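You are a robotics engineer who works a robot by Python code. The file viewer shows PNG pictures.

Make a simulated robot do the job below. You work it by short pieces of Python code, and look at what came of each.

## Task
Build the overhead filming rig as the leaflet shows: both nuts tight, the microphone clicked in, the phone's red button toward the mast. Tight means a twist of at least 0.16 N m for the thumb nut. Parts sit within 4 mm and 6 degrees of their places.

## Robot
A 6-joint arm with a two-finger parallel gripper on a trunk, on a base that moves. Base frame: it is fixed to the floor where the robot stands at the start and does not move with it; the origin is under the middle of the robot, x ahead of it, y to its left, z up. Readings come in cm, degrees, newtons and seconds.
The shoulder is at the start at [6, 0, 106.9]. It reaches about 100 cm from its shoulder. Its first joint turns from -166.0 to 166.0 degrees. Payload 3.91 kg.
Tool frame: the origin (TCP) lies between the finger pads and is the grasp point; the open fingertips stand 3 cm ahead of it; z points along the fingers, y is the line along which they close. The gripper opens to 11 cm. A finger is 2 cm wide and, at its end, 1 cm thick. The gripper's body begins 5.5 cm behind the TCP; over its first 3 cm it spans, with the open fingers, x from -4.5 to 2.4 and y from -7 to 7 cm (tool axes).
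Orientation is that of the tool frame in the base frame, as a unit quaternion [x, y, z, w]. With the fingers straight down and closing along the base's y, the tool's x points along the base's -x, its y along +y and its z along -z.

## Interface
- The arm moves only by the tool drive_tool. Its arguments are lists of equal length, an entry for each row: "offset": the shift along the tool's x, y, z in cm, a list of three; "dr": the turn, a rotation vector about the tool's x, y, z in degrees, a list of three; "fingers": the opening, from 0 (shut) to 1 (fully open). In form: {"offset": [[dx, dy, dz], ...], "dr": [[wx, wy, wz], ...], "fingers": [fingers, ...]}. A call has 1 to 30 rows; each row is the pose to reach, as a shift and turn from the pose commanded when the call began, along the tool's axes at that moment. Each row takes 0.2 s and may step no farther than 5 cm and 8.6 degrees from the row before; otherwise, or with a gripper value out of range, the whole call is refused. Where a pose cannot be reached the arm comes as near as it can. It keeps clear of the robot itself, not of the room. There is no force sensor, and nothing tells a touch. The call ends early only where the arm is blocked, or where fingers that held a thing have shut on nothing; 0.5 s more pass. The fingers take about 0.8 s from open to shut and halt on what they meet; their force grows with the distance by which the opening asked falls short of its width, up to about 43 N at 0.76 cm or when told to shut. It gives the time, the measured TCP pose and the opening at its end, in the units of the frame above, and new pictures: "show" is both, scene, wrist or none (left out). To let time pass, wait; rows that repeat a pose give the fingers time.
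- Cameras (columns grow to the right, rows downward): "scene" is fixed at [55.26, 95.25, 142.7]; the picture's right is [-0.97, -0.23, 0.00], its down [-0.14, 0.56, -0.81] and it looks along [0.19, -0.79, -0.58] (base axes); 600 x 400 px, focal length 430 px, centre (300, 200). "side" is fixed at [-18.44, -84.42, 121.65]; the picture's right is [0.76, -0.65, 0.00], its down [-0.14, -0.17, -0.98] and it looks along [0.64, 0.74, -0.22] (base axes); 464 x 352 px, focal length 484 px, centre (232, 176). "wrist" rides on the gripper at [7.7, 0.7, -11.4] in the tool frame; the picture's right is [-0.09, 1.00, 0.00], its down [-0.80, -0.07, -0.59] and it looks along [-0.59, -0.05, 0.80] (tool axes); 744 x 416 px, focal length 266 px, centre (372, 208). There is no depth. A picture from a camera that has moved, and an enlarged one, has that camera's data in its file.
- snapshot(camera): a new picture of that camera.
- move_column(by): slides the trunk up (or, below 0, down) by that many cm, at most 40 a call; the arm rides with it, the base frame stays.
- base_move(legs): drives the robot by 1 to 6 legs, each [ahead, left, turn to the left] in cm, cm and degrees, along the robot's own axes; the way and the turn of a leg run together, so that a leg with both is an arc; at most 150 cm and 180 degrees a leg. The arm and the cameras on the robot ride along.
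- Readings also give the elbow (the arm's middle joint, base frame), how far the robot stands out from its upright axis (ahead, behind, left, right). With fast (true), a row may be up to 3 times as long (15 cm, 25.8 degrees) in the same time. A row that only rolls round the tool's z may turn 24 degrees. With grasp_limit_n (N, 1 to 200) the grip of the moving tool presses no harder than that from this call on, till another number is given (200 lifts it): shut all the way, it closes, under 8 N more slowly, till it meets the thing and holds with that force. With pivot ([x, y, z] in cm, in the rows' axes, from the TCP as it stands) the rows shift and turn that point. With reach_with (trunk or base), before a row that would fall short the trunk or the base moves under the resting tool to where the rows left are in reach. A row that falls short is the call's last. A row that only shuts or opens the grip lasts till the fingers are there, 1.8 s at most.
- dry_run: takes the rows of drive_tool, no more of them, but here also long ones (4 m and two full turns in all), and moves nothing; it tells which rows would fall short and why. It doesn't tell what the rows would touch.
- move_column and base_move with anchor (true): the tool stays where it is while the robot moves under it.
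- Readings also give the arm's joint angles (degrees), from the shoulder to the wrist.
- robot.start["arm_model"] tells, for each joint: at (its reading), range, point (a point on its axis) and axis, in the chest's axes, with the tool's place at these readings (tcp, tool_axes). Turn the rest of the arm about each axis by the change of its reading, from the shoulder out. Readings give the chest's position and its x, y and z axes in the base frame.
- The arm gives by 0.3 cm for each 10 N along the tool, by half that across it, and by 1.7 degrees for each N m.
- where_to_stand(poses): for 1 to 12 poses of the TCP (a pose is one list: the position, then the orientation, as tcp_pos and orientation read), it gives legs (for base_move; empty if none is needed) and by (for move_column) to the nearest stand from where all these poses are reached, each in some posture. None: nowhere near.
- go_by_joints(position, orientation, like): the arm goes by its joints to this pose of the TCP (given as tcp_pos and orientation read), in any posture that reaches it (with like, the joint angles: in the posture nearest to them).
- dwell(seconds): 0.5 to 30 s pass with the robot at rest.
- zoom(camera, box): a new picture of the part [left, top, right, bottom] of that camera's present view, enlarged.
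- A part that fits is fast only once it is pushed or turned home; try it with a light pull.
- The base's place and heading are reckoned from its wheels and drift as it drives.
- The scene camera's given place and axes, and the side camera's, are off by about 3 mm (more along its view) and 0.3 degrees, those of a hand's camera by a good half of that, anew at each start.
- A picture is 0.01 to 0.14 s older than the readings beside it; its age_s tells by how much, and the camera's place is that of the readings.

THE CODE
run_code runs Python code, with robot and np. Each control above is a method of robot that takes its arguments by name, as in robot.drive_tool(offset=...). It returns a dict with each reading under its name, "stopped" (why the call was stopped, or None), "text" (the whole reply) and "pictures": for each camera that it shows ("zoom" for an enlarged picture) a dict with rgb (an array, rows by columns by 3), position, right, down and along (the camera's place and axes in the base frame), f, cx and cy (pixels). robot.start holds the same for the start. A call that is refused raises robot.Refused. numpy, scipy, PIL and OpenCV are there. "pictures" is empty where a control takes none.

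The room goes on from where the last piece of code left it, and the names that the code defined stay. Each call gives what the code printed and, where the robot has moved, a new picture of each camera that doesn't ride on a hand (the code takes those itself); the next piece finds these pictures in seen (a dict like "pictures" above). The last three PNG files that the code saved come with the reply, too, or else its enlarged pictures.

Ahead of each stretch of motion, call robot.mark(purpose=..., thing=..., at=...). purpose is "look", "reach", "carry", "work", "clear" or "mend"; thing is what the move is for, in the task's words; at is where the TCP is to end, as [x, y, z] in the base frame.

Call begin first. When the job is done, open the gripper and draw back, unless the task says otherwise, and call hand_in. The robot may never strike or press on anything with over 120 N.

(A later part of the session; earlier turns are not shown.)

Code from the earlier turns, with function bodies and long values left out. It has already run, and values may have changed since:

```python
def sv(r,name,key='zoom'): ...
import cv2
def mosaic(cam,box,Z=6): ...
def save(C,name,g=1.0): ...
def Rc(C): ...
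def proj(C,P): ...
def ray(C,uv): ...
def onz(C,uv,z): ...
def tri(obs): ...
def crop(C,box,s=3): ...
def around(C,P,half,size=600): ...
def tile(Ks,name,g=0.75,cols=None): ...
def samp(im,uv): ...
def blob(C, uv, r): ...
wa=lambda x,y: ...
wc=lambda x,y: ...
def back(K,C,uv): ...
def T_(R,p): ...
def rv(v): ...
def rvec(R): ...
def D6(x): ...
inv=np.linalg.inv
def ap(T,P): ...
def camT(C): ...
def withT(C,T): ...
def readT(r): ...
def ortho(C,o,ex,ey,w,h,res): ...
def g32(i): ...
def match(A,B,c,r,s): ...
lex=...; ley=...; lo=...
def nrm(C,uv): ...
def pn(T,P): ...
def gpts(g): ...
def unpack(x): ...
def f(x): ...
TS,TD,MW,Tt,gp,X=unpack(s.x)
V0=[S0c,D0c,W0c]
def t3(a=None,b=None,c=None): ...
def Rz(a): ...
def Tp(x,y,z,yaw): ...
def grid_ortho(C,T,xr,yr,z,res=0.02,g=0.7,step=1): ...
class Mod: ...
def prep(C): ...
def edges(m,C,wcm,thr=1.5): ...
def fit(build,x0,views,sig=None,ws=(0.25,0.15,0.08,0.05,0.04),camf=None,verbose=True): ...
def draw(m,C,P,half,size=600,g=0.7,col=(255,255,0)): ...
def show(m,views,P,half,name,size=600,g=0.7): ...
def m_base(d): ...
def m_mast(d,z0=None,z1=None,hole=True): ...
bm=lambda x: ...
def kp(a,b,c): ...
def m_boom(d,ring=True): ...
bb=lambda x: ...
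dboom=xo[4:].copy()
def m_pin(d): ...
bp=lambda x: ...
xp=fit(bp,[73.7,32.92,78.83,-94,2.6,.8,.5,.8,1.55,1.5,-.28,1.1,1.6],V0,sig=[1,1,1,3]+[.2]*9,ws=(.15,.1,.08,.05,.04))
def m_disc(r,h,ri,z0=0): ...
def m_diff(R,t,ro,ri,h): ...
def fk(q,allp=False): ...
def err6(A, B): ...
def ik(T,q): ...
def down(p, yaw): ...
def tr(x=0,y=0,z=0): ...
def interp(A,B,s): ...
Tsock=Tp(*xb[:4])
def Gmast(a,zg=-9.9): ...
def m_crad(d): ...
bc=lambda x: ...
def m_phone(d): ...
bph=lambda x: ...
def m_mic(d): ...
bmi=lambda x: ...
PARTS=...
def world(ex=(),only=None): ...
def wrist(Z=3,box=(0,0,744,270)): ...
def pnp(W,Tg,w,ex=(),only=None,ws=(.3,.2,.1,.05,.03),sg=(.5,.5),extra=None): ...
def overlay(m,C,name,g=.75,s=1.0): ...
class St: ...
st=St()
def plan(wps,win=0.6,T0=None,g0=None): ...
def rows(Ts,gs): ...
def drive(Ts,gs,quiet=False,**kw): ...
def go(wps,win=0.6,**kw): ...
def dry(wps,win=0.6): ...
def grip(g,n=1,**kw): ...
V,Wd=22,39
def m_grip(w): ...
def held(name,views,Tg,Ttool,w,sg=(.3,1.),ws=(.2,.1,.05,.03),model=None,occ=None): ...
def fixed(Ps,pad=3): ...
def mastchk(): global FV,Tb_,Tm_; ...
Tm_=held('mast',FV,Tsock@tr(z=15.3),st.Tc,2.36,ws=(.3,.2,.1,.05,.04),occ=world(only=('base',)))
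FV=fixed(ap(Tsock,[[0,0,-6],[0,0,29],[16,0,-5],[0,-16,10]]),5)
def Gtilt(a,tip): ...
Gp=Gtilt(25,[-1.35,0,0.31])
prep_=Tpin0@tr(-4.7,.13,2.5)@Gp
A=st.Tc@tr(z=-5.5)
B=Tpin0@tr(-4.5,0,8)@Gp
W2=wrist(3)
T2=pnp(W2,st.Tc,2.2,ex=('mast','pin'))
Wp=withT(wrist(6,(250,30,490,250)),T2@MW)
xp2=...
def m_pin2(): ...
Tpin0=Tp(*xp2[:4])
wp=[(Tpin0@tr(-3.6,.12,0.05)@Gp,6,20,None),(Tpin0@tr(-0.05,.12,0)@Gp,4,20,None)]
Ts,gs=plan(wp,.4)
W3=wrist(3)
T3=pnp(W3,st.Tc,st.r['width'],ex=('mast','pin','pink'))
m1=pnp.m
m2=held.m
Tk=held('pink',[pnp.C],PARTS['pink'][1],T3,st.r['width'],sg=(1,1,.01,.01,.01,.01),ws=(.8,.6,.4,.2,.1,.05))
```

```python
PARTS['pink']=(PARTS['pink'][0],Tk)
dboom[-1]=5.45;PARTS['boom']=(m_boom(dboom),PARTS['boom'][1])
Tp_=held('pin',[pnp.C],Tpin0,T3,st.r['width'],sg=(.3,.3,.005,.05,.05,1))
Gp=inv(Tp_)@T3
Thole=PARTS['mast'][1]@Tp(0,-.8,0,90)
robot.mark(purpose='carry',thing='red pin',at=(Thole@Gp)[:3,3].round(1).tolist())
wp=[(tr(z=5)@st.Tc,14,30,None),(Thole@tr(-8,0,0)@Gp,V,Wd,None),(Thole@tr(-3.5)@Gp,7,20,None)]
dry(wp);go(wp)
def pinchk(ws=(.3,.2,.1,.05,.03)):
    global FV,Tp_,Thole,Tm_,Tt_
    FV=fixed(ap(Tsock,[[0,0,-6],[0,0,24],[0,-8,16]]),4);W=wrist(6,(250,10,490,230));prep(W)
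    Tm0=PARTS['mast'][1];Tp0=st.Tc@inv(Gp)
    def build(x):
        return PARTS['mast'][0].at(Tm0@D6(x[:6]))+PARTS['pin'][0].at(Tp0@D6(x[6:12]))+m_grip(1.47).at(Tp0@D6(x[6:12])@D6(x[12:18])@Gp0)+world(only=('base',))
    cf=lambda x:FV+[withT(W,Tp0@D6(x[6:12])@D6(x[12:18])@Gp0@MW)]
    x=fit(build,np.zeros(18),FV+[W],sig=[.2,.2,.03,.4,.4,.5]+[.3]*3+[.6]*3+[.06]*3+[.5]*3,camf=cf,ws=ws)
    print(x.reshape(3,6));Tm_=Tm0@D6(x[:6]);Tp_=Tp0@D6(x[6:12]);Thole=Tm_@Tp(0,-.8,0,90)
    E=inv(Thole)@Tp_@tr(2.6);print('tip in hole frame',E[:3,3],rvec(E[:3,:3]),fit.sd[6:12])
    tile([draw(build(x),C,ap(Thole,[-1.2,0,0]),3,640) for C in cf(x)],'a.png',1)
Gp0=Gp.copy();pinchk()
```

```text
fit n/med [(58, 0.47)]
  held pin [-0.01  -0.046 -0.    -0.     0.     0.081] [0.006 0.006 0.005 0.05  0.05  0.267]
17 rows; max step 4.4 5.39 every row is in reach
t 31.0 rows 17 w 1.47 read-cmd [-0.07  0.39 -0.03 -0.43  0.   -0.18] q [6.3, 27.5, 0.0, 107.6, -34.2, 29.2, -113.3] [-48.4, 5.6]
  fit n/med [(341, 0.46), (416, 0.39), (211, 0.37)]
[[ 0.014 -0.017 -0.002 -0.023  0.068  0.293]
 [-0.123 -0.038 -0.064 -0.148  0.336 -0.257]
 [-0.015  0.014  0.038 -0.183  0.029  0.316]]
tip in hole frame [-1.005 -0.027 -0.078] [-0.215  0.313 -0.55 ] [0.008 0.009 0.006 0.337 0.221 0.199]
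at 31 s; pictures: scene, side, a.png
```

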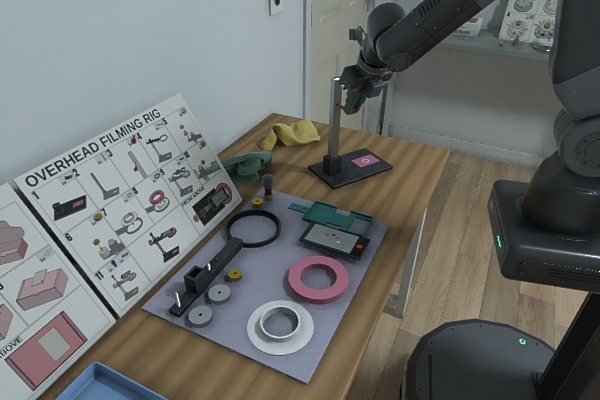

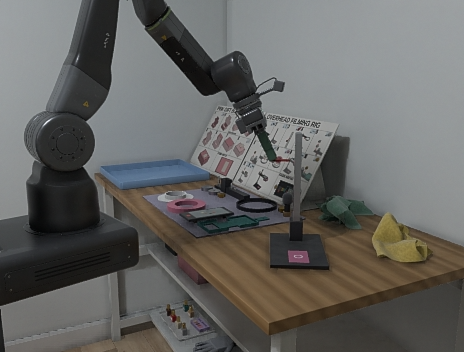

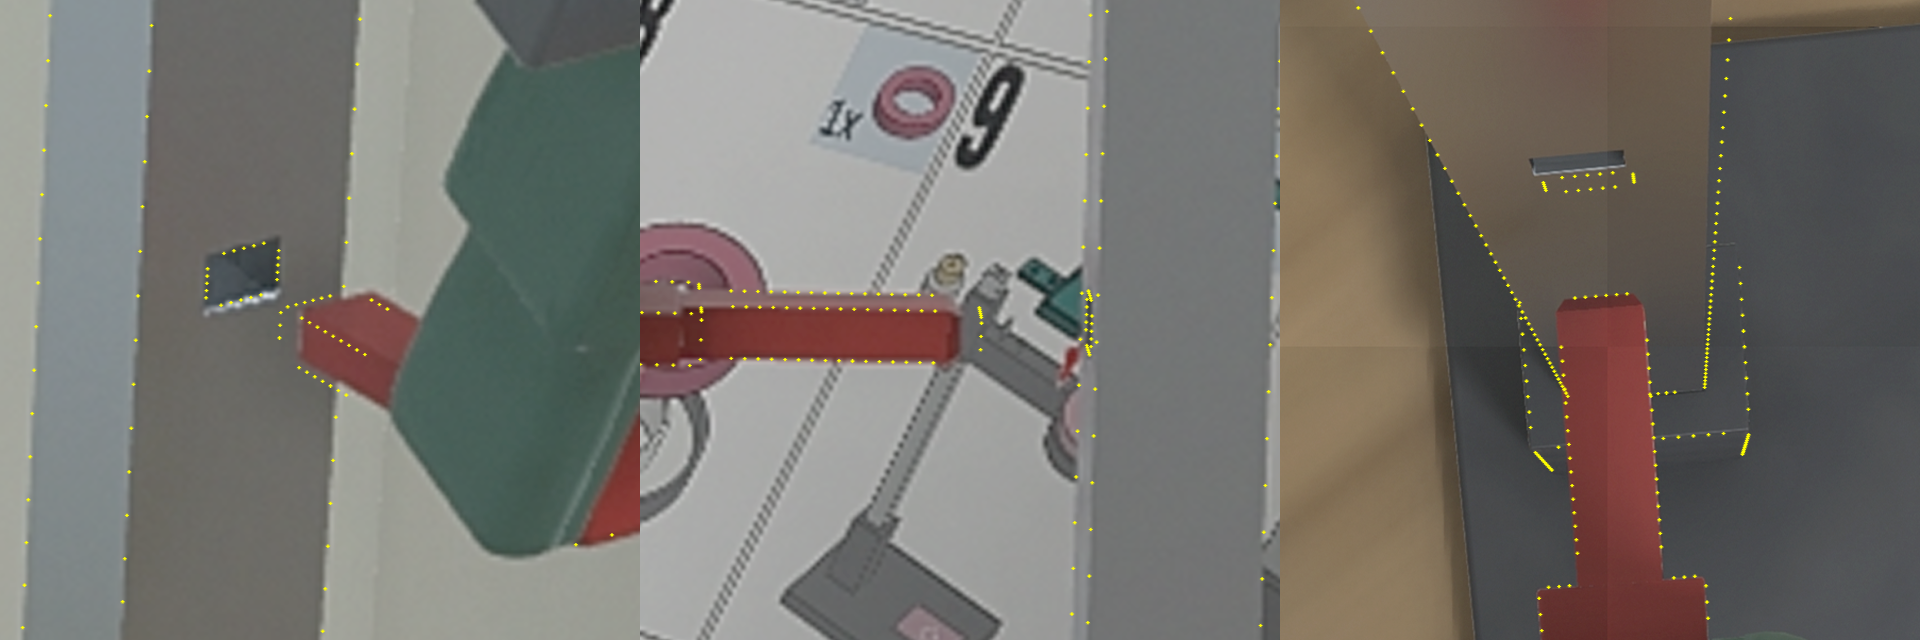

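```python
def grads(C):
    if 'gx' not in C or C['gx'].shape!=C['rgb'].shape:
        im=cv2.GaussianBlur(prep(C),(0,0),0.8);C['gx']=cv2.Sobel(im,cv2.CV_32F,1,0,ksize=3)/8;C['gy']=cv2.Sobel(im,cv2.CV_32F,0,1,ksize=3)/8
    return C['gx'],C['gy']
def coarse(m,views,rng=(.45,.45,.45),step=.05):
    ax=[np.arange(-r,r+1e-6,step) if r>0 else np.zeros(1) for r in rng];Dd=np.stack(np.meshgrid(*ax,indexing='ij'),-1).reshape(-1,3);sc=np.zeros(len(Dd))
    for C in views:
        gx,gy=grads(C);P,Tn=m.pts(C['position']);v=m.vis(C['position']);P,Tn=P[v],Tn[v]
        if len(P)==0: continue
        if len(P)>400: I=np.random.RandomState(0).choice(len(P),400,False);P,Tn=P[I],Tn[I]
        t=proj(C,P+.01*Tn)-proj(C,P);t/=np.linalg.norm(t,axis=1)[:,None];H,W=gx.shape[:2]
        uv=proj(C,P[None]+Dd[:,None]);ok=(uv[...,0]>0)&(uv[...,0]<W)&(uv[...,1]>0)&(uv[...,1]<H);u=np.clip(uv[...,0].astype(int),0,W-1);w=np.clip(uv[...,1].astype(int),0,H-1)
        g=np.linalg.norm(-gx[w,u]*t[None,:,1,None]+gy[w,u]*t[None,:,0,None],axis=-1);sc+=(ok*g/(g+4)).sum(1)
    return Dd[sc.argmax()]
Tp0=st.Tc@inv(Gp)
d=coarse(PARTS['pin'][0].at(Tp0)+m_grip(1.47).at(st.Tc),FV);print(d)
Gp=inv(tr(*d)@Tp0)@st.Tc
pinchk(ws=(.15,.1,.07,.05,.03))
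```

```text
[-0.35  0.1  -0.05]
  fit n/med [(358, 0.41), (408, 0.38), (281, 0.34)]
[[ 0.014 -0.018 -0.003 -0.029  0.072  0.311]
 [-0.005  0.045  0.005 -0.     0.216 -0.211]
 [-0.013  0.016  0.022 -0.066 -0.4    0.286]]
tip in hole frame [-1.205 -0.118 -0.053] [-0.071  0.187 -0.522] [0.006 0.008 0.006 0.324 0.194 0.198]
at 31 s; pictures: a.png
```

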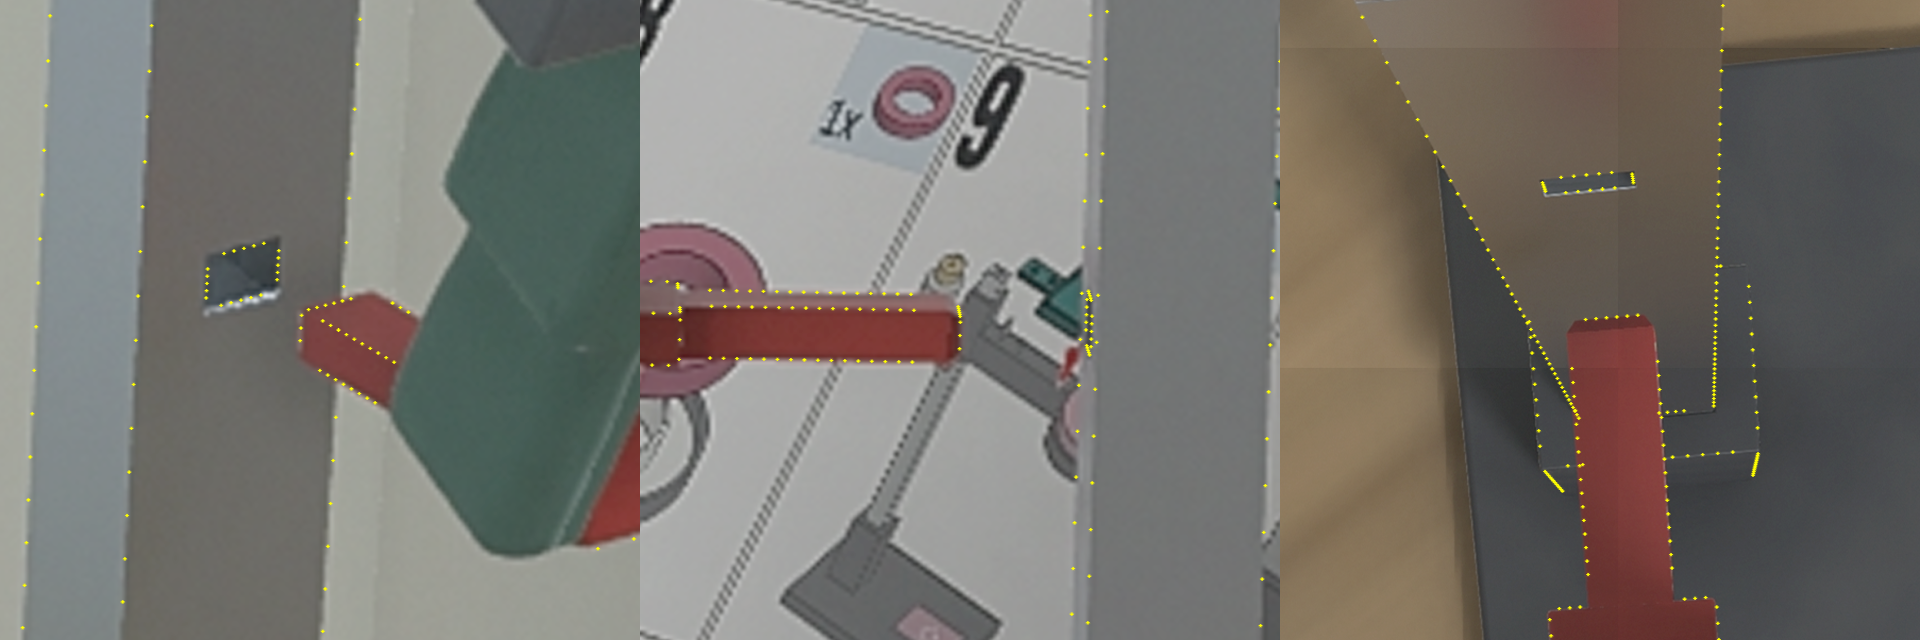

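```python
Gp=inv(Tp_)@st.Tc;PARTS['mast']=(PARTS['mast'][0],Tm_)
go([(Thole@tr(-2.75)@Gp,2.5,5,None)],win=.4)
pinchk(ws=(.15,.1,.07,.05,.03))
```

```text
t 32.1 rows 4 w 1.47 read-cmd [-0.08  0.29 -0.04  0.11 -0.19 -0.04] q [7.3, 28.4, 0.0, 105.7, -32.6, 29.0, -116.2] [-48.4, 5.6]
  fit n/med [(313, 0.41), (402, 0.38), (277, 0.51)]
[[-0.001 -0.001  0.002  0.     0.002  0.025]
 [ 0.167  0.067 -0.033  0.076  0.072  0.113]
 [-0.006  0.001  0.042  0.124 -0.331 -0.032]]
tip in hole frame [ 0.019  0.072 -0.038] [0.074 0.072 0.088] [0.005 0.011 0.006 0.326 0.208 0.253]
at 32 s; pictures: scene, side, a.png
```

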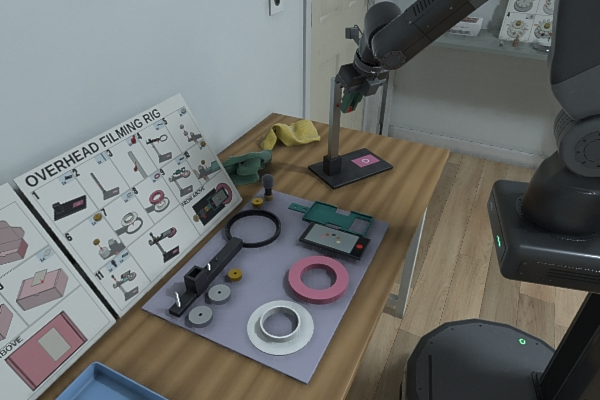

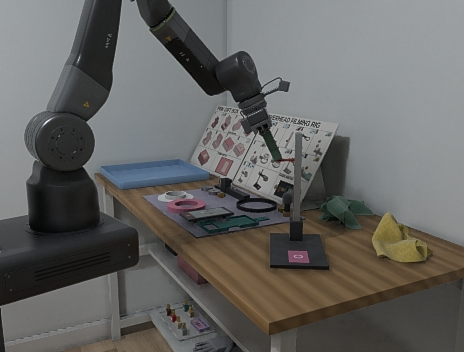

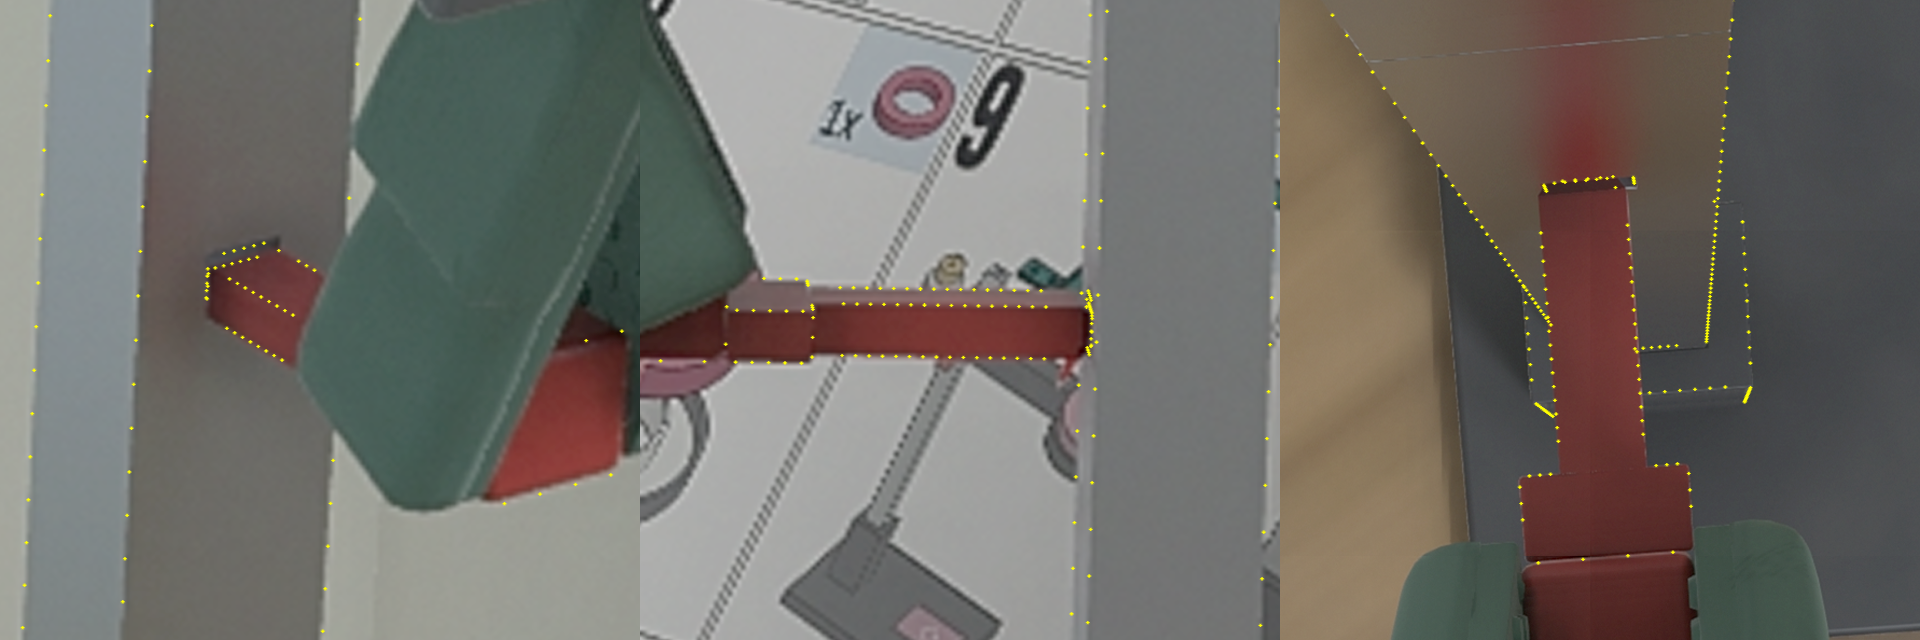

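```python
Gp=inv(Tp_@tr(0,-.012,.008))@st.Tc
go([(Thole@tr(-2.55)@Gp,.4,5,None),(Thole@tr(-2.2)@Gp,1,5,None),(Thole@tr(-1.0)@Gp,2,5,None)],win=.3)
pinchk(ws=(.15,.1,.07,.05,.03))
```

```text
t 33.8 rows 7 w 1.47 read-cmd [ 0.08  0.28 -0.06  0.19 -0.18  0.15] q [8.5, 29.7, 0.0, 103.1, -30.9, 29.6, -119.2] [-48.4, 5.6]
  fit n/med [(258, 0.42), (301, 0.65), (171, 0.48)]
[[-0.113  0.04  -0.011  0.118 -0.422 -0.074]
 [ 0.034  0.108  0.019  0.026  0.176  0.238]
 [-0.017 -0.007  0.033  0.018 -0.325  0.286]]
tip in hole frame [1.593 0.007 0.023] [0.451 0.293 0.336] [0.011 0.009 0.007 0.35  0.304 0.279]
at 34 s; pictures: scene, side, a.png
```

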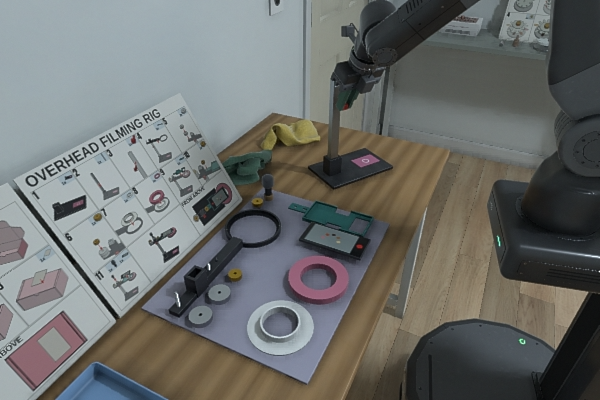

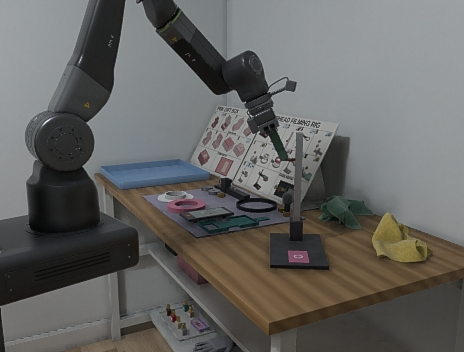

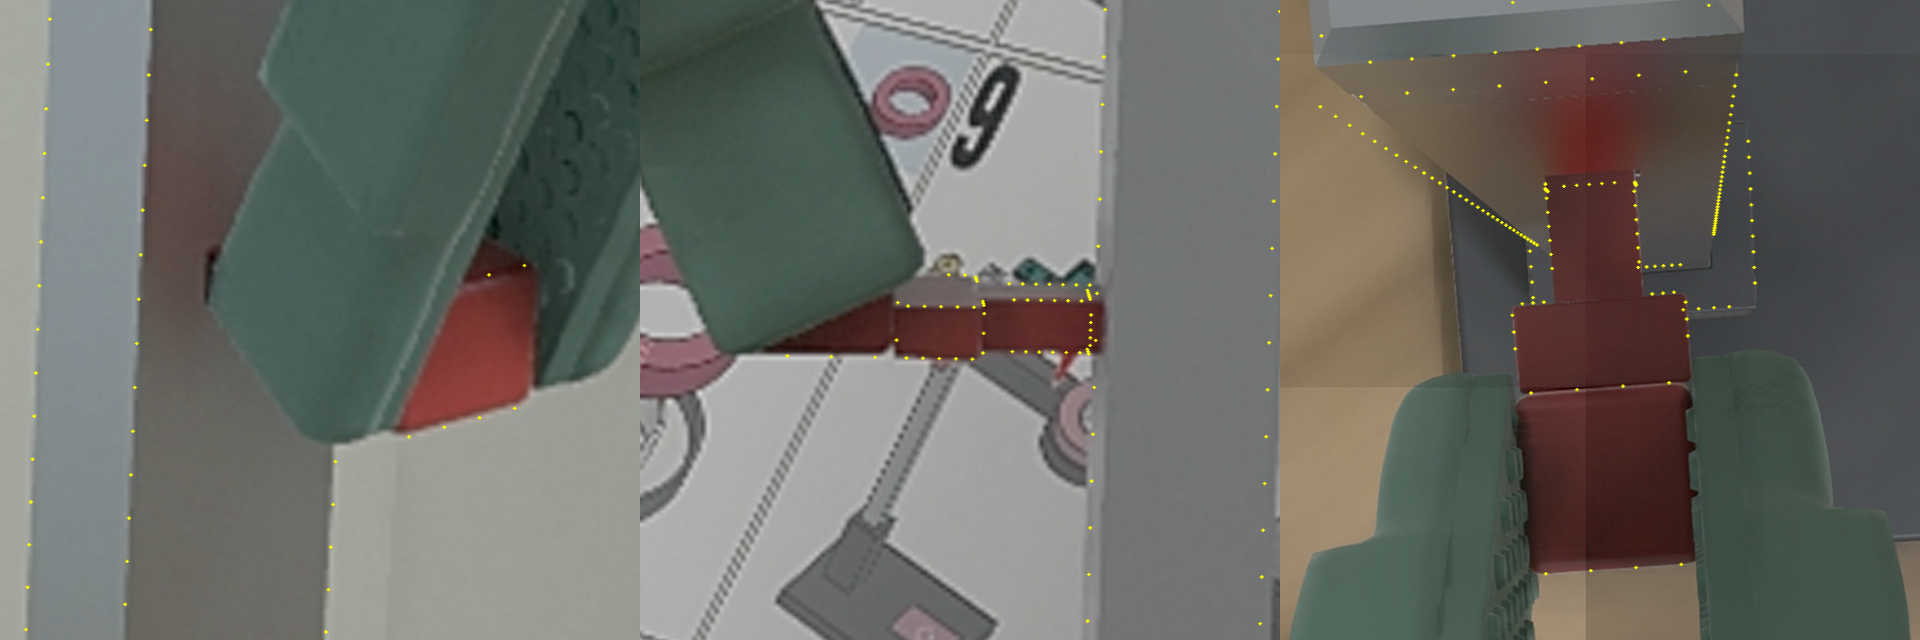

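```python
dv=Thole[:3,:3]@np.array([1.12,-.05,-.01])
go([(tr(*dv)@st.Tc,1.8,5,None)],win=.3)
PARTS['mast']=(PARTS['mast'][0],Tm_);Gp=inv(Tp_)@st.Tprev
pinchk(ws=(.15,.1,.07,.05,.03))
Tb_=held('base',FV,Tsock,st.Tc,1.5,ws=(.15,.1,.05,.04),occ=world(only=('mast',)))
```

```text
t 35.2 rows 5 w 1.47 read-cmd [-0.01  0.31  0.    0.27 -0.07  0.08] q [9.4, 30.7, 0.0, 101.3, -29.6, 30.1, -121.2] [-48.4, 5.6]
  fit n/med [(253, 0.38), (280, 0.52), (89, 0.24)]
[[-0.02  -0.034 -0.007  0.137 -0.129  0.061]
 [ 0.004  0.047  0.02   0.004 -0.052 -0.04 ]
 [-0.018 -0.01   0.023  0.018 -0.402  0.007]]
tip in hole frame [ 2.751 -0.02   0.038] [0.584 0.377 0.235] [0.01  0.014 0.009 0.366 0.227 0.346]
  fit n/med [(128, 0.22), (125, 0.34)]
  held base [-0.008 -0.009 -0.019  0.168 -0.103 -0.035] [0.007 0.006 0.007 0.141 0.054 0.064]
at 35 s; pictures: scene, side, a.png
```

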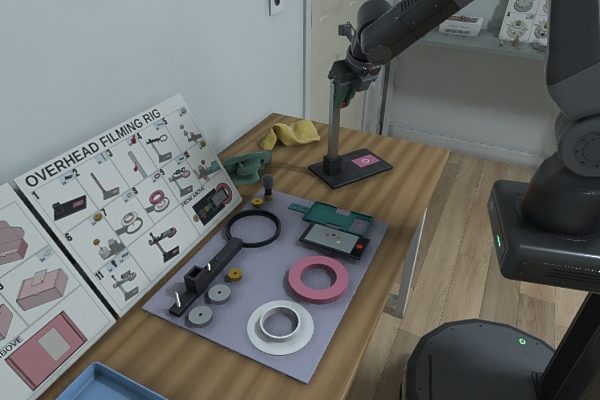

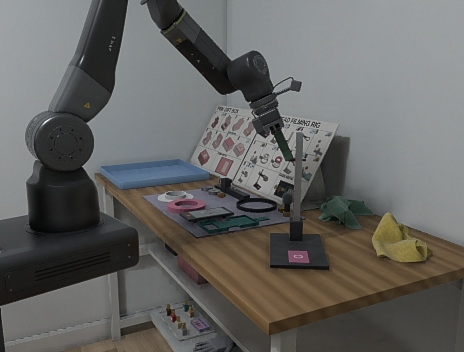

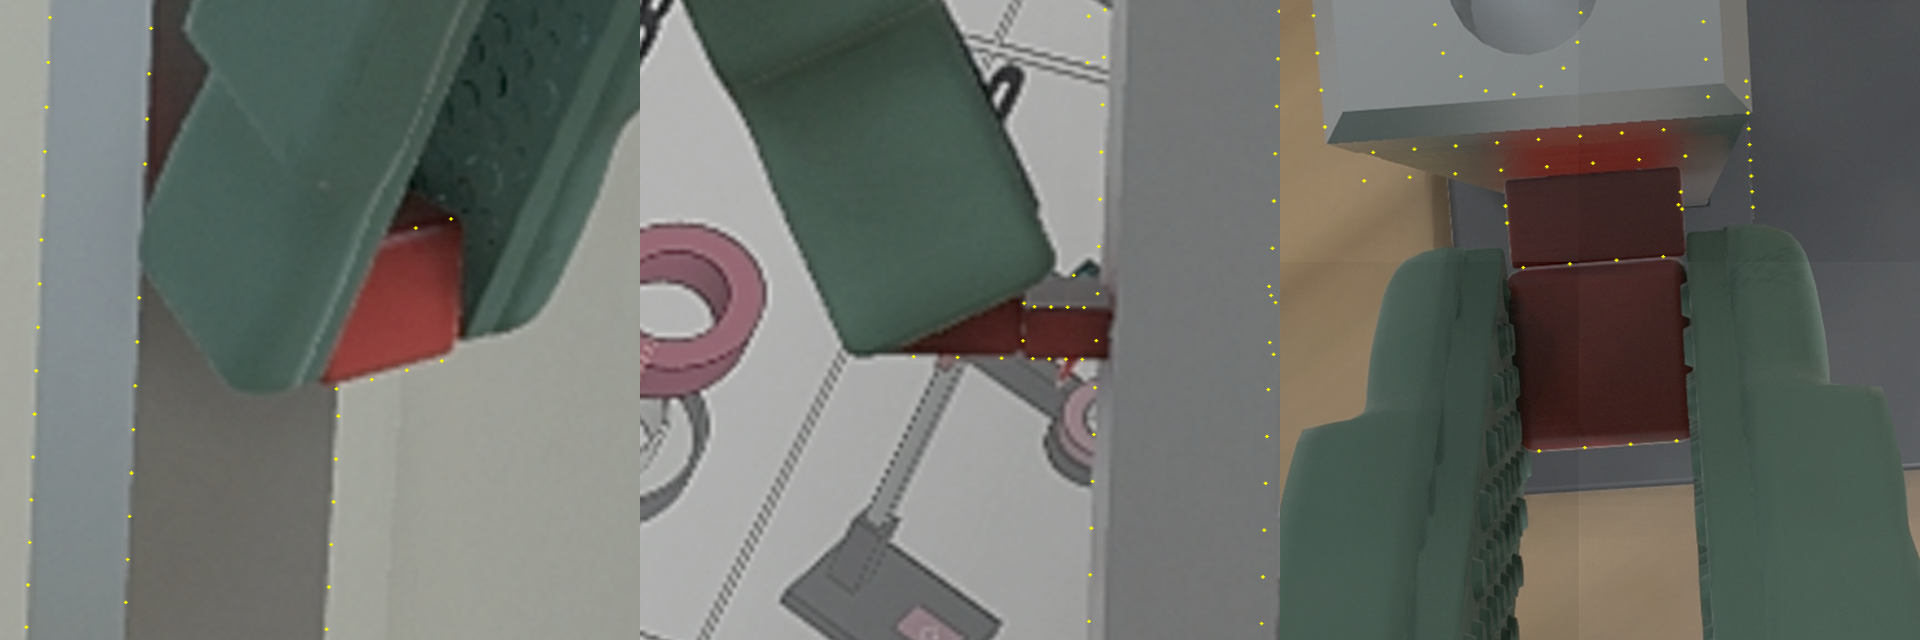

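```python
def sdist(m,P):
    d=np.full(len(P),1e9)
    for k,g,U in m.occ:
        p=ap(inv(U),P)
        if k=='b': q=np.maximum(g[0]-p,p-g[1])
        else:
            r=np.linalg.norm(p[:,:2]-g[:2],axis=1);q=np.stack([np.maximum(r-g[2],(g[5]-r) if g[5]>0 else -9),np.maximum(g[3]-p[:,2],p[:,2]-g[4])],1)
        d=np.minimum(d,np.linalg.norm(np.maximum(q,0),axis=1)+np.minimum(q.max(1),0))
    return d
def surf(m,step=.5):
    out=[]
    for k,g,U in m.occ:
        if k=='b':
            ax=[np.linspace(g[0][i],g[1][i],int((g[1][i]-g[0][i])/step)+2) for i in range(3)];P=np.stack(np.meshgrid(*ax),-1).reshape(-1,3);P=P[(np.isclose(P,g[0])|np.isclose(P,g[1])).any(1)]
        else:
            a=np.linspace(0,6.283,int(6.283*g[2]/step)+4);P=np.array([[g[0]+g[2]*np.cos(t),g[1]+g[2]*np.sin(t),z] for t in a for z in np.linspace(g[3],g[4],int((g[4]-g[3])/step)+2)])
        out.append(ap(U,P))
    return np.concatenate(out)
def hand(w):
    m=Mod();h=w/2
    for s_ in(1,-1):
        for (xw,t,z0,z1) in((1,1,0,3),(1,1.5,-4.5,0),(1.2,1.65,-5.5,-4.4)):
            y=sorted([s_*h,s_*(h+t)]);m.obox([-xw,y[0],z0],[xw,y[1],z1])
    b=Mod();b.obox([-2.45,-5.7,-10.5],[2.45,5.7,-5.4]);b.obox([-4.5,-2,-10.5],[-2.4,2,-6]);b.ocyl([0,0],5.5,-26,-12);b.obox([4,-1,-15.5],[11,2.6,-10.5])
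    return np.concatenate([surf(m,.4),surf(b,.9)])
lnrm=np.cross(lex,ley);lnrm*=-np.sign(lnrm[0]);leaf=Mod();leaf.obox([-40,0,-.5],[43,31.5,.5]);leaf=leaf.at(T_(np.stack([lex,ley,np.cross(lex,ley)],1),lo+[-.5,-.2,.3]))
def clear(wps,heldname=None,G=None,ex=(),win=.6):
    Ts,gs=plan(wps,win);w=world(tuple(ex)+((heldname,) if heldname else ()))+leaf;o=[]
    hp=ap(inv(G),surf(PARTS[heldname][0])) if heldname else None
    for T,g in zip(Ts,gs):
        a=sdist(w,ap(T,hand(g if g>0 else st.r['width']))).min()
        o.append('%.1f'%a+('/%.1f'%sdist(w,ap(T,hp)).min() if heldname else ''))
    print('clearance',' '.join(o))
PARTS['mast']=(PARTS['mast'][0],Tsock@tr(z=-5.01)@D6([0,0,0,-.4,-.4,0])@tr(z=20.295))
PARTS['pin']=(PARTS['pin'][0],PARTS['mast'][1]@Tp(0,-.8,0,90))
Tboom0=PARTS['boom'][1];Gb=Gtilt(0,[5.3,0,.25])
robot.mark(purpose='clear',thing='red pin',at=(st.Tc@tr(z=-4))[:3,3].round(1).tolist())
grip(3.5)
wp=[(st.Tc@tr(z=-4),12,30,None),(tr(z=10)@Tboom0@Gb,V,Wd,None),(tr(z=4.2)@Tboom0@Gb,12,30,None)]
dry(wp);clear(wp)
robot.mark(purpose='reach',thing='boom arm',at=(Tboom0@Gb)[:3,3].round(1).tolist())
go(wp)
W2=wrist(3);T2=pnp(W2,st.Tc,3.5,ex=('mast','pin'));print(err6(st.Tc,T2))
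overlay(pnp.m,pnp.C,'a.png',s=.7)
```

```text
t 36.0 rows 1 w 3.45 read-cmd [ 0.09  0.27  0.08  0.27 -0.07  0.08] q [9.5, 30.7, 0.0, 101.2, -29.4, 30.2, -121.5] [-48.4, 5.6]
18 rows; max step 4.35 5.79 every row is in reach
clearance 0.7 0.8 1.8 2.2 4.2 8.3 12.0 13.5 13.3 14.2 12.2 10.8 9.5 6.6 4.3 2.9 2.6 2.3
t 40.6 rows 18 w 3.45 read-cmd [-0.08  0.34  0.01 -0.07  0.09  0.07] q [-23.7, 71.9, 0.0, 40.5, 0.0, 67.5, -53.3] [-48.4, 5.6]
  fit n/med [(455, 0.52)]
[-0.14   0.074 -0.047 -0.015 -0.035 -0.044]
at 41 s; pictures: scene, side, a.png
```

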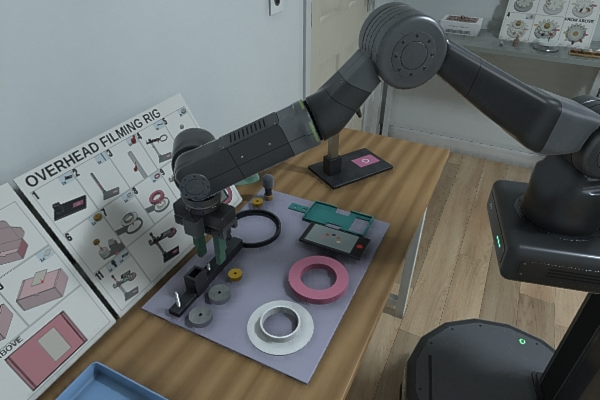

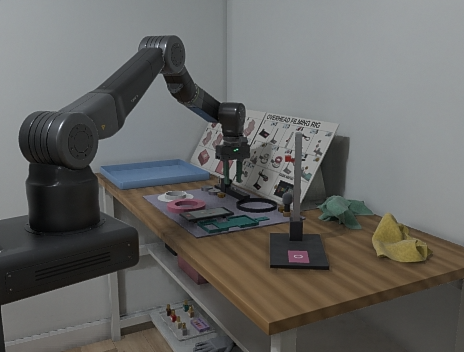

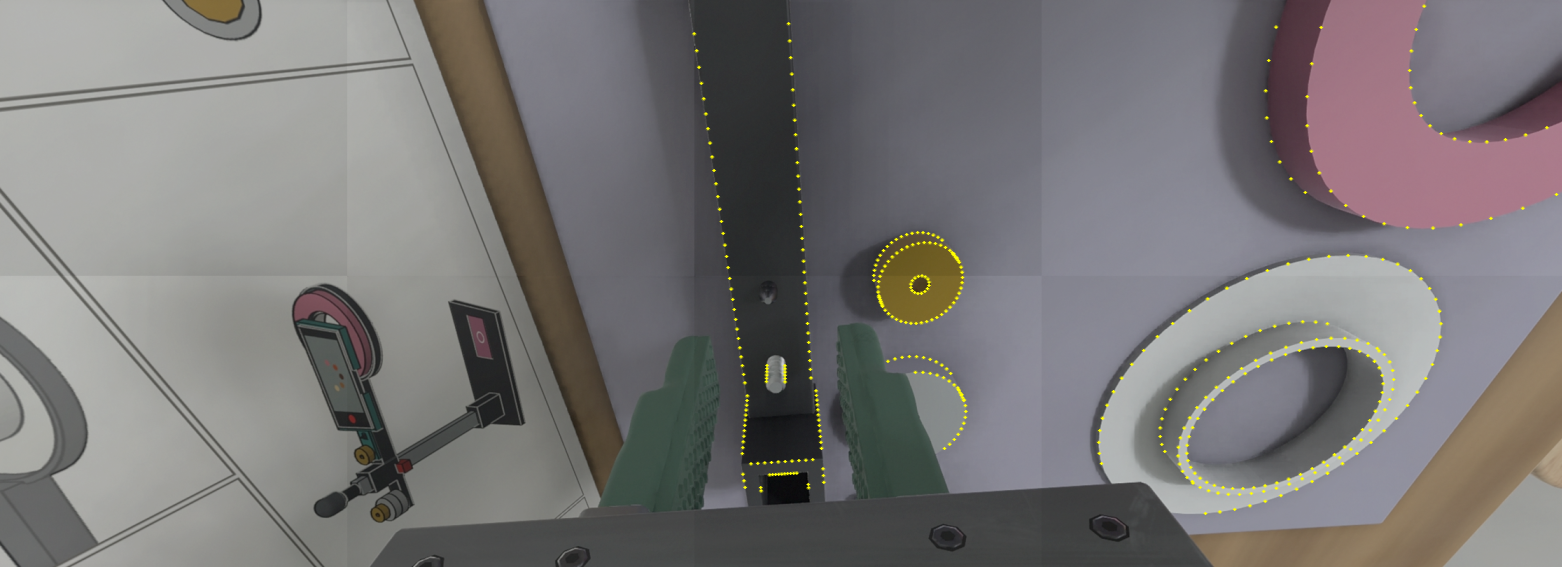

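```python
e=err6(st.Tc,T2)[:3]
Ts,gs=plan([(tr(*(-.8*e))@Tboom0@Gb,7,20,None)]);drive(Ts+[Ts[-1]]*2,gs+[3.5,0])
W3=wrist(3);T3=pnp(W3,st.Tc,st.r['width'],ex=('mast','pin','boom'));print(err6(st.Tc,T3));m1=pnp.m
FV=fixed(ap(Tboom0,[[-8,0,0],[28,0,0],[21,7,0],[21,-7,0],[0,0,6]]),3)
To_=held('boom',FV+[pnp.C],Tboom0,T3,st.r['width'])
Gb=inv(To_)@T3;print(Gb)
Wz=withT(wrist(6,(310,150,434,250)),T3@MW);save(crop(Wz,[200,100,560,560],2),'a.png',.8)
Tbo=Tsock@tr(z=15.285+.25)
OFF=tr(.2,-.08,.07)
wp=[(tr(z=7)@st.Tc,12,30,None),(tr(-4,-4,24)@st.Tc,V,30,None),(tr(3,12,0)@OFF@Tbo@tr(z=11)@Gb,V,30,None),(OFF@Tbo@tr(z=10.5)@Gb,16,30,None),(OFF@Tbo@tr(z=6.48+.9)@Gb,6,30,None)]
dry(wp);clear(wp,'boom',Gb)
```

```text
t 42.5 rows 8 w 2.33 read-cmd [-0.04  0.39  0.07 -0.14  0.18  0.07] q [-23.7, 75.5, 0.0, 39.8, 0.0, 64.7, -53.3] [-48.4, 5.6]
  fit n/med [(277, 0.37)]
[-0.174  0.124  0.045 -0.059  0.057 -0.002]
  fit n/med [(402, 0.33), (371, 0.35), (70, 1.98)]
  held boom [-0.002 -0.087  0.001  0.011  0.004  0.067] [0.004 0.004 0.004 0.042 0.014 0.016]
[[ 1.    -0.001  0.001  5.253]
 [-0.001 -1.    -0.001  0.006]
 [ 0.001  0.001 -1.     3.332]
 [ 0.     0.     0.     1.   ]]
25 rows; max step 4.32 3.91 every row is in reach
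clearance 1.5/1.4 1.5/1.6 2.8/2.6 5.1/4.4 8.2/5.0 12.1/7.5 15.5/11.1 18.1/14.2 20.1/16.0 21.4/12.4 22.5/8.6 20.8/4.9 18.8/2.1 16.8/1.8 12.8/2.7 9.2/4.2 6.6/6.1 5.1/5.2 4.6/4.5 4.6/4.2 4.9/3.7 4.5/2.7 3.9/1.7 3.6/1.1 3.5/1.0
at 43 s; pictures: scene, side, a.png
```

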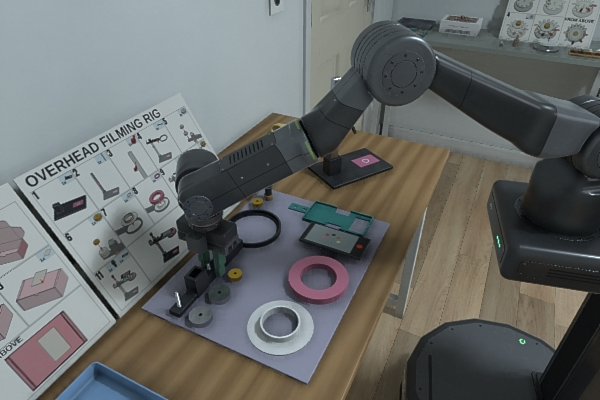

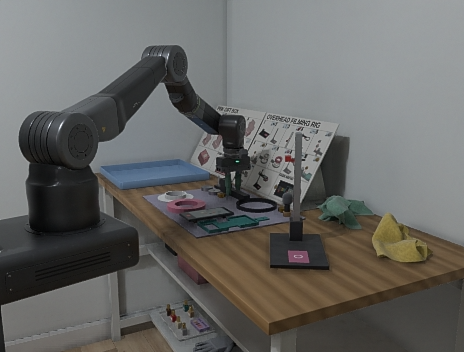

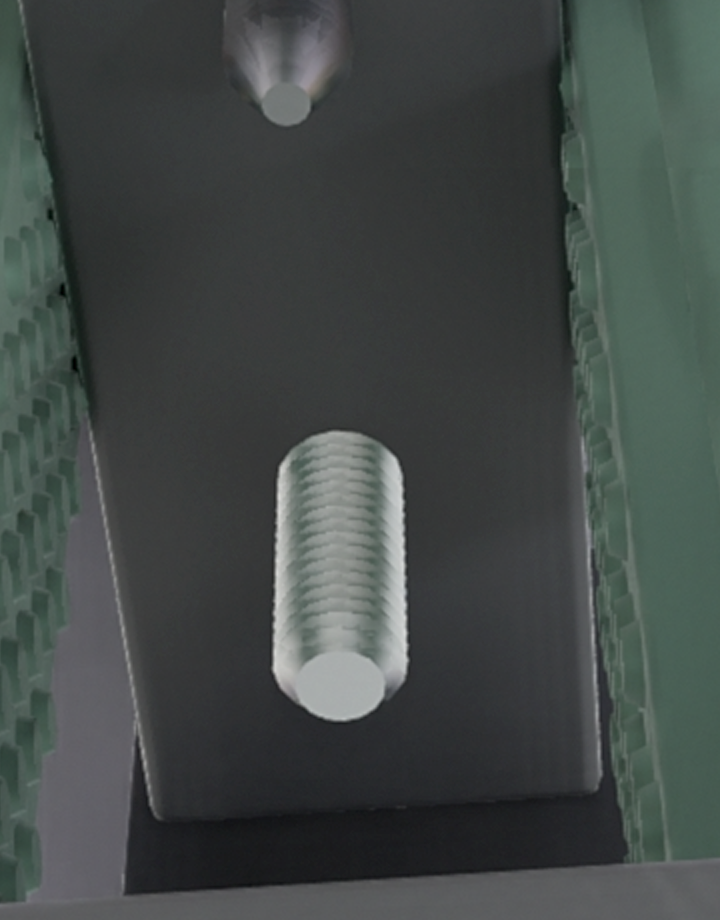

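```python
wp=[(tr(z=7)@st.Tc,12,30,None),(tr(-5,-6,29)@st.Tc,V,30,None),(tr(2,8,0)@OFF@Tbo@tr(z=11)@Gb,V,30,None),(OFF@Tbo@tr(z=10.5)@Gb,16,30,None),(OFF@Tbo@tr(z=6.48+1.0)@Gb,6,30,None)]
dry(wp);clear(wp,'boom',Gb)
robot.mark(purpose='carry',thing='boom arm',at=(Tbo@Gb)[:3,3].round(1).tolist())
go(wp)
def boomchk(first=False,rz=.45):
    global FV,To_,Tm_
    Tg=st.Tc@inv(Gb)
    FV=fixed(np.concatenate([ap(Tg,[[-8,0,0],[28,0,0],[21,7,0],[21,-7,0],[0,0,6]]),ap(Tsock,[[0,0,-5]])]),3)
    g=m_grip(2.3).at(st.Tc)
    d=coarse(PARTS['boom'][0].at(Tg)+g,FV,(.45,.45,rz));print('coarse',d);Tg=tr(*d)@Tg;g=g.at(tr(*d))
    To_=held('boom',FV,Tg,tr(*d)@st.Tc,2.3,ws=(.2,.15,.1,.05,.04),occ=world(only=('mast','pin')));mo=held.m
    Tm_=held('mast',FV,PARTS['mast'][1],tr(*d)@st.Tc,2.3,ws=(.2,.15,.1,.05,.04),sg=(.2,.2,.02,.5,.5,.3),occ=world(only=('base','pin'))+PARTS['boom'][0].at(To_))
    PARTS['mast']=(PARTS['mast'][0],Tm_);PARTS['pin']=(PARTS['pin'][0],Tm_@Tp(0,-.8,0,90))
    E=inv(Tm_@tr(z=6.73))@To_;print('sleeve foot from mast top',E[:3,3],rvec(E[:3,:3]),'mast lean',rvec((inv(Tsock)@Tm_)[:3,:3]),'boom tilt',rvec((inv(Tsock)@To_)[:3,:3]))
    m=PARTS['boom'][0].at(To_)+world(only=('mast','pin'))+g
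    tile([draw(m,C,P,h,600) for P,h in((ap(To_,[0,0,1]),5),(ap(To_,[10,0,0]),18)) for C in FV],'a.png',1,2)
boomchk()
```

```text
25 rows; max step 4.32 3.82 every row is in reach
clearance 1.5/1.4 1.5/1.6 2.9/2.6 5.2/4.5 8.4/5.0 12.2/7.5 15.4/11.1 18.0/14.1 20.6/16.7 22.6/14.8 23.7/11.2 24.2/7.3 21.5/4.2 19.4/3.0 15.1/3.3 11.1/3.7 7.5/4.8 5.2/5.2 4.8/4.6 4.6/4.2 4.9/3.8 4.6/2.8 3.9/1.8 3.6/1.2 3.6/1.1
t 48.6 rows 25 w 2.33 read-cmd [-0.2   0.26 -0.05  0.12 -0.05  0.02] q [21.1, 33.0, 0.0, 72.7, 0.1, 74.2, -65.9] [-48.4, 5.6]
coarse [-0.15 -0.05 -0.15]
  fit n/med [(448, 0.35), (301, 0.91)]
  held boom [ 0.009 -0.002  0.047 -0.046  0.163 -0.077] [0.006 0.007 0.003 0.033 0.011 0.025]
  fit n/med [(194, 0.43), (85, 0.36)]
  held mast [ 0.132 -0.163 -0.006  0.42   0.406  0.234] [0.008 0.007 0.007 0.04  0.047 0.215]
sleeve foot from mast top [0.074 0.149 0.972] [-0.065  0.156 -0.311] mast lean [0.019 0.006 0.234] boom tilt [-0.046  0.163 -0.077]
at 49 s; pictures: scene, side, a.png
```

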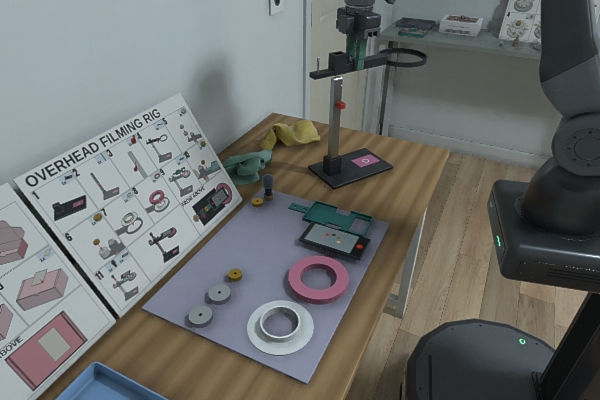

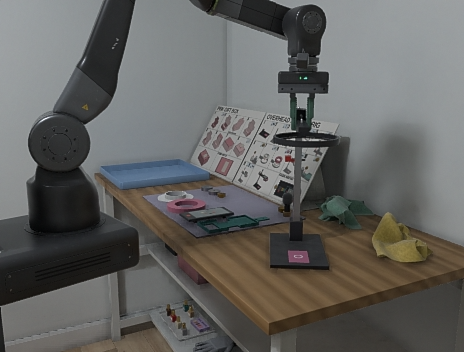

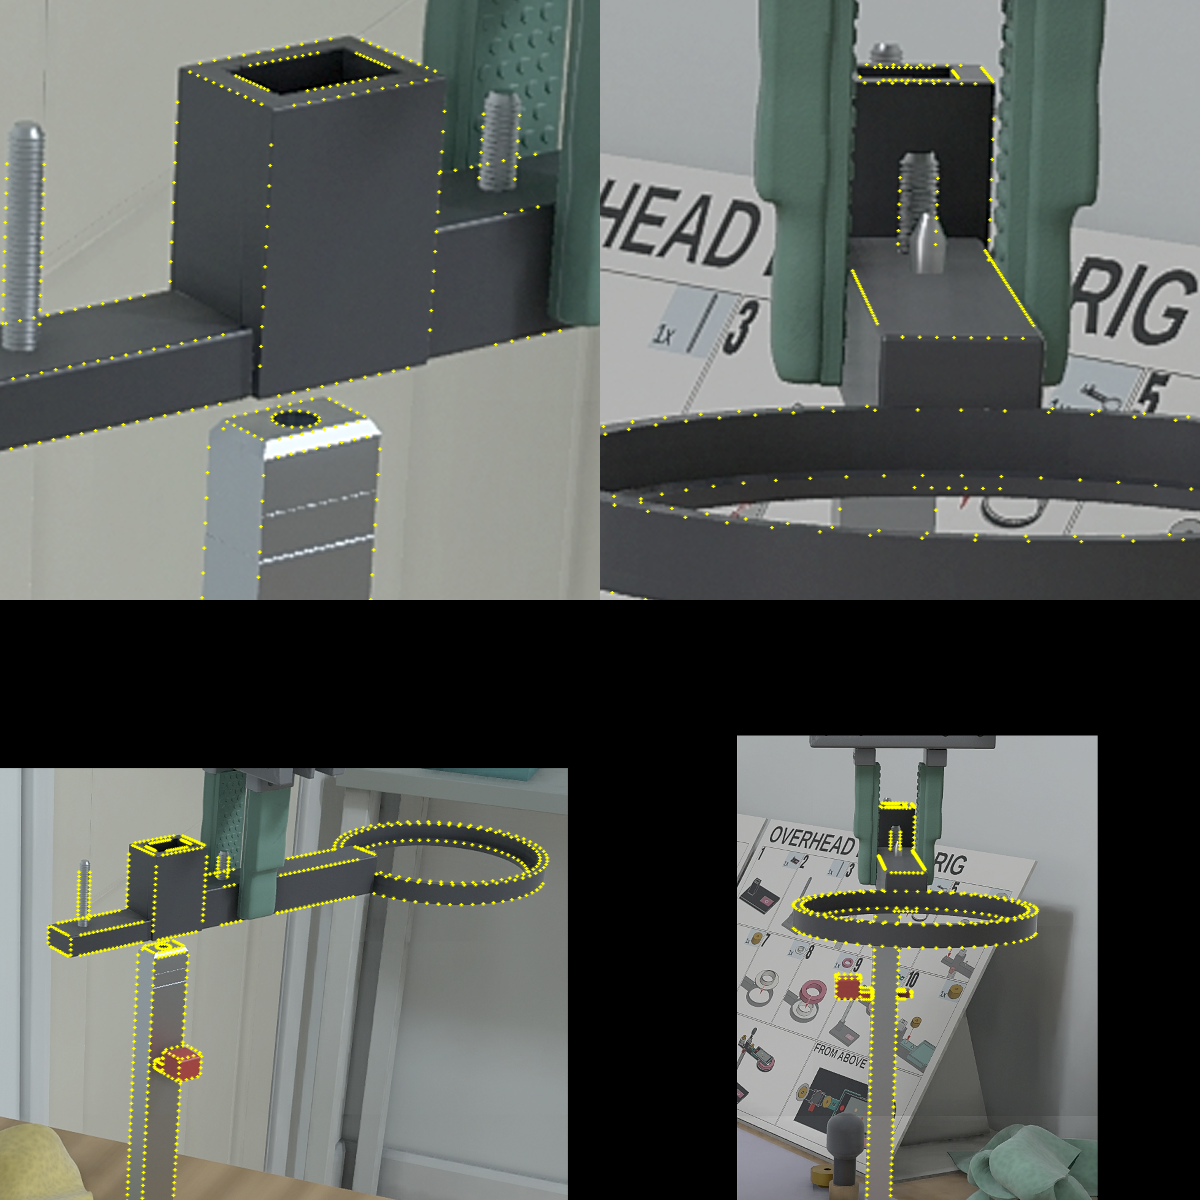

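```python
Gb=inv(To_)@st.Tc
Ttop=T_(Tsock[:3,:3]@Rz(.08),ap(Tm_,[0,0,6.73]))
go([(Ttop@tr(z=.2)@Gb,2,5,None)],win=.4)
boomchk()
```

```text
t 49.5 rows 4 w 2.33 read-cmd [-0.02  0.19 -0.02  0.27 -0.13 -0.14] q [20.9, 33.3, 0.0, 73.6, 0.1, 73.1, -65.7] [-48.4, 5.6]
coarse [-0.    0.05 -0.  ]
  fit n/med [(451, 0.34), (296, 0.78)]
  held boom [-0.052 -0.009  0.064 -0.049  0.187 -0.134] [0.006 0.006 0.003 0.032 0.011 0.024]
  fit n/med [(150, 0.4), (115, 0.43)]
  held mast [ 0.002  0.002 -0.003 -0.019  0.012  0.067] [0.007 0.005 0.011 0.042 0.049 0.166]
sleeve foot from mast top [-0.09  -0.048  0.268] [-0.049  0.169 -0.356] mast lean [0.    0.018 0.302] boom tilt [-0.049  0.187 -0.054]
at 50 s; pictures: scene, side, a.png
```

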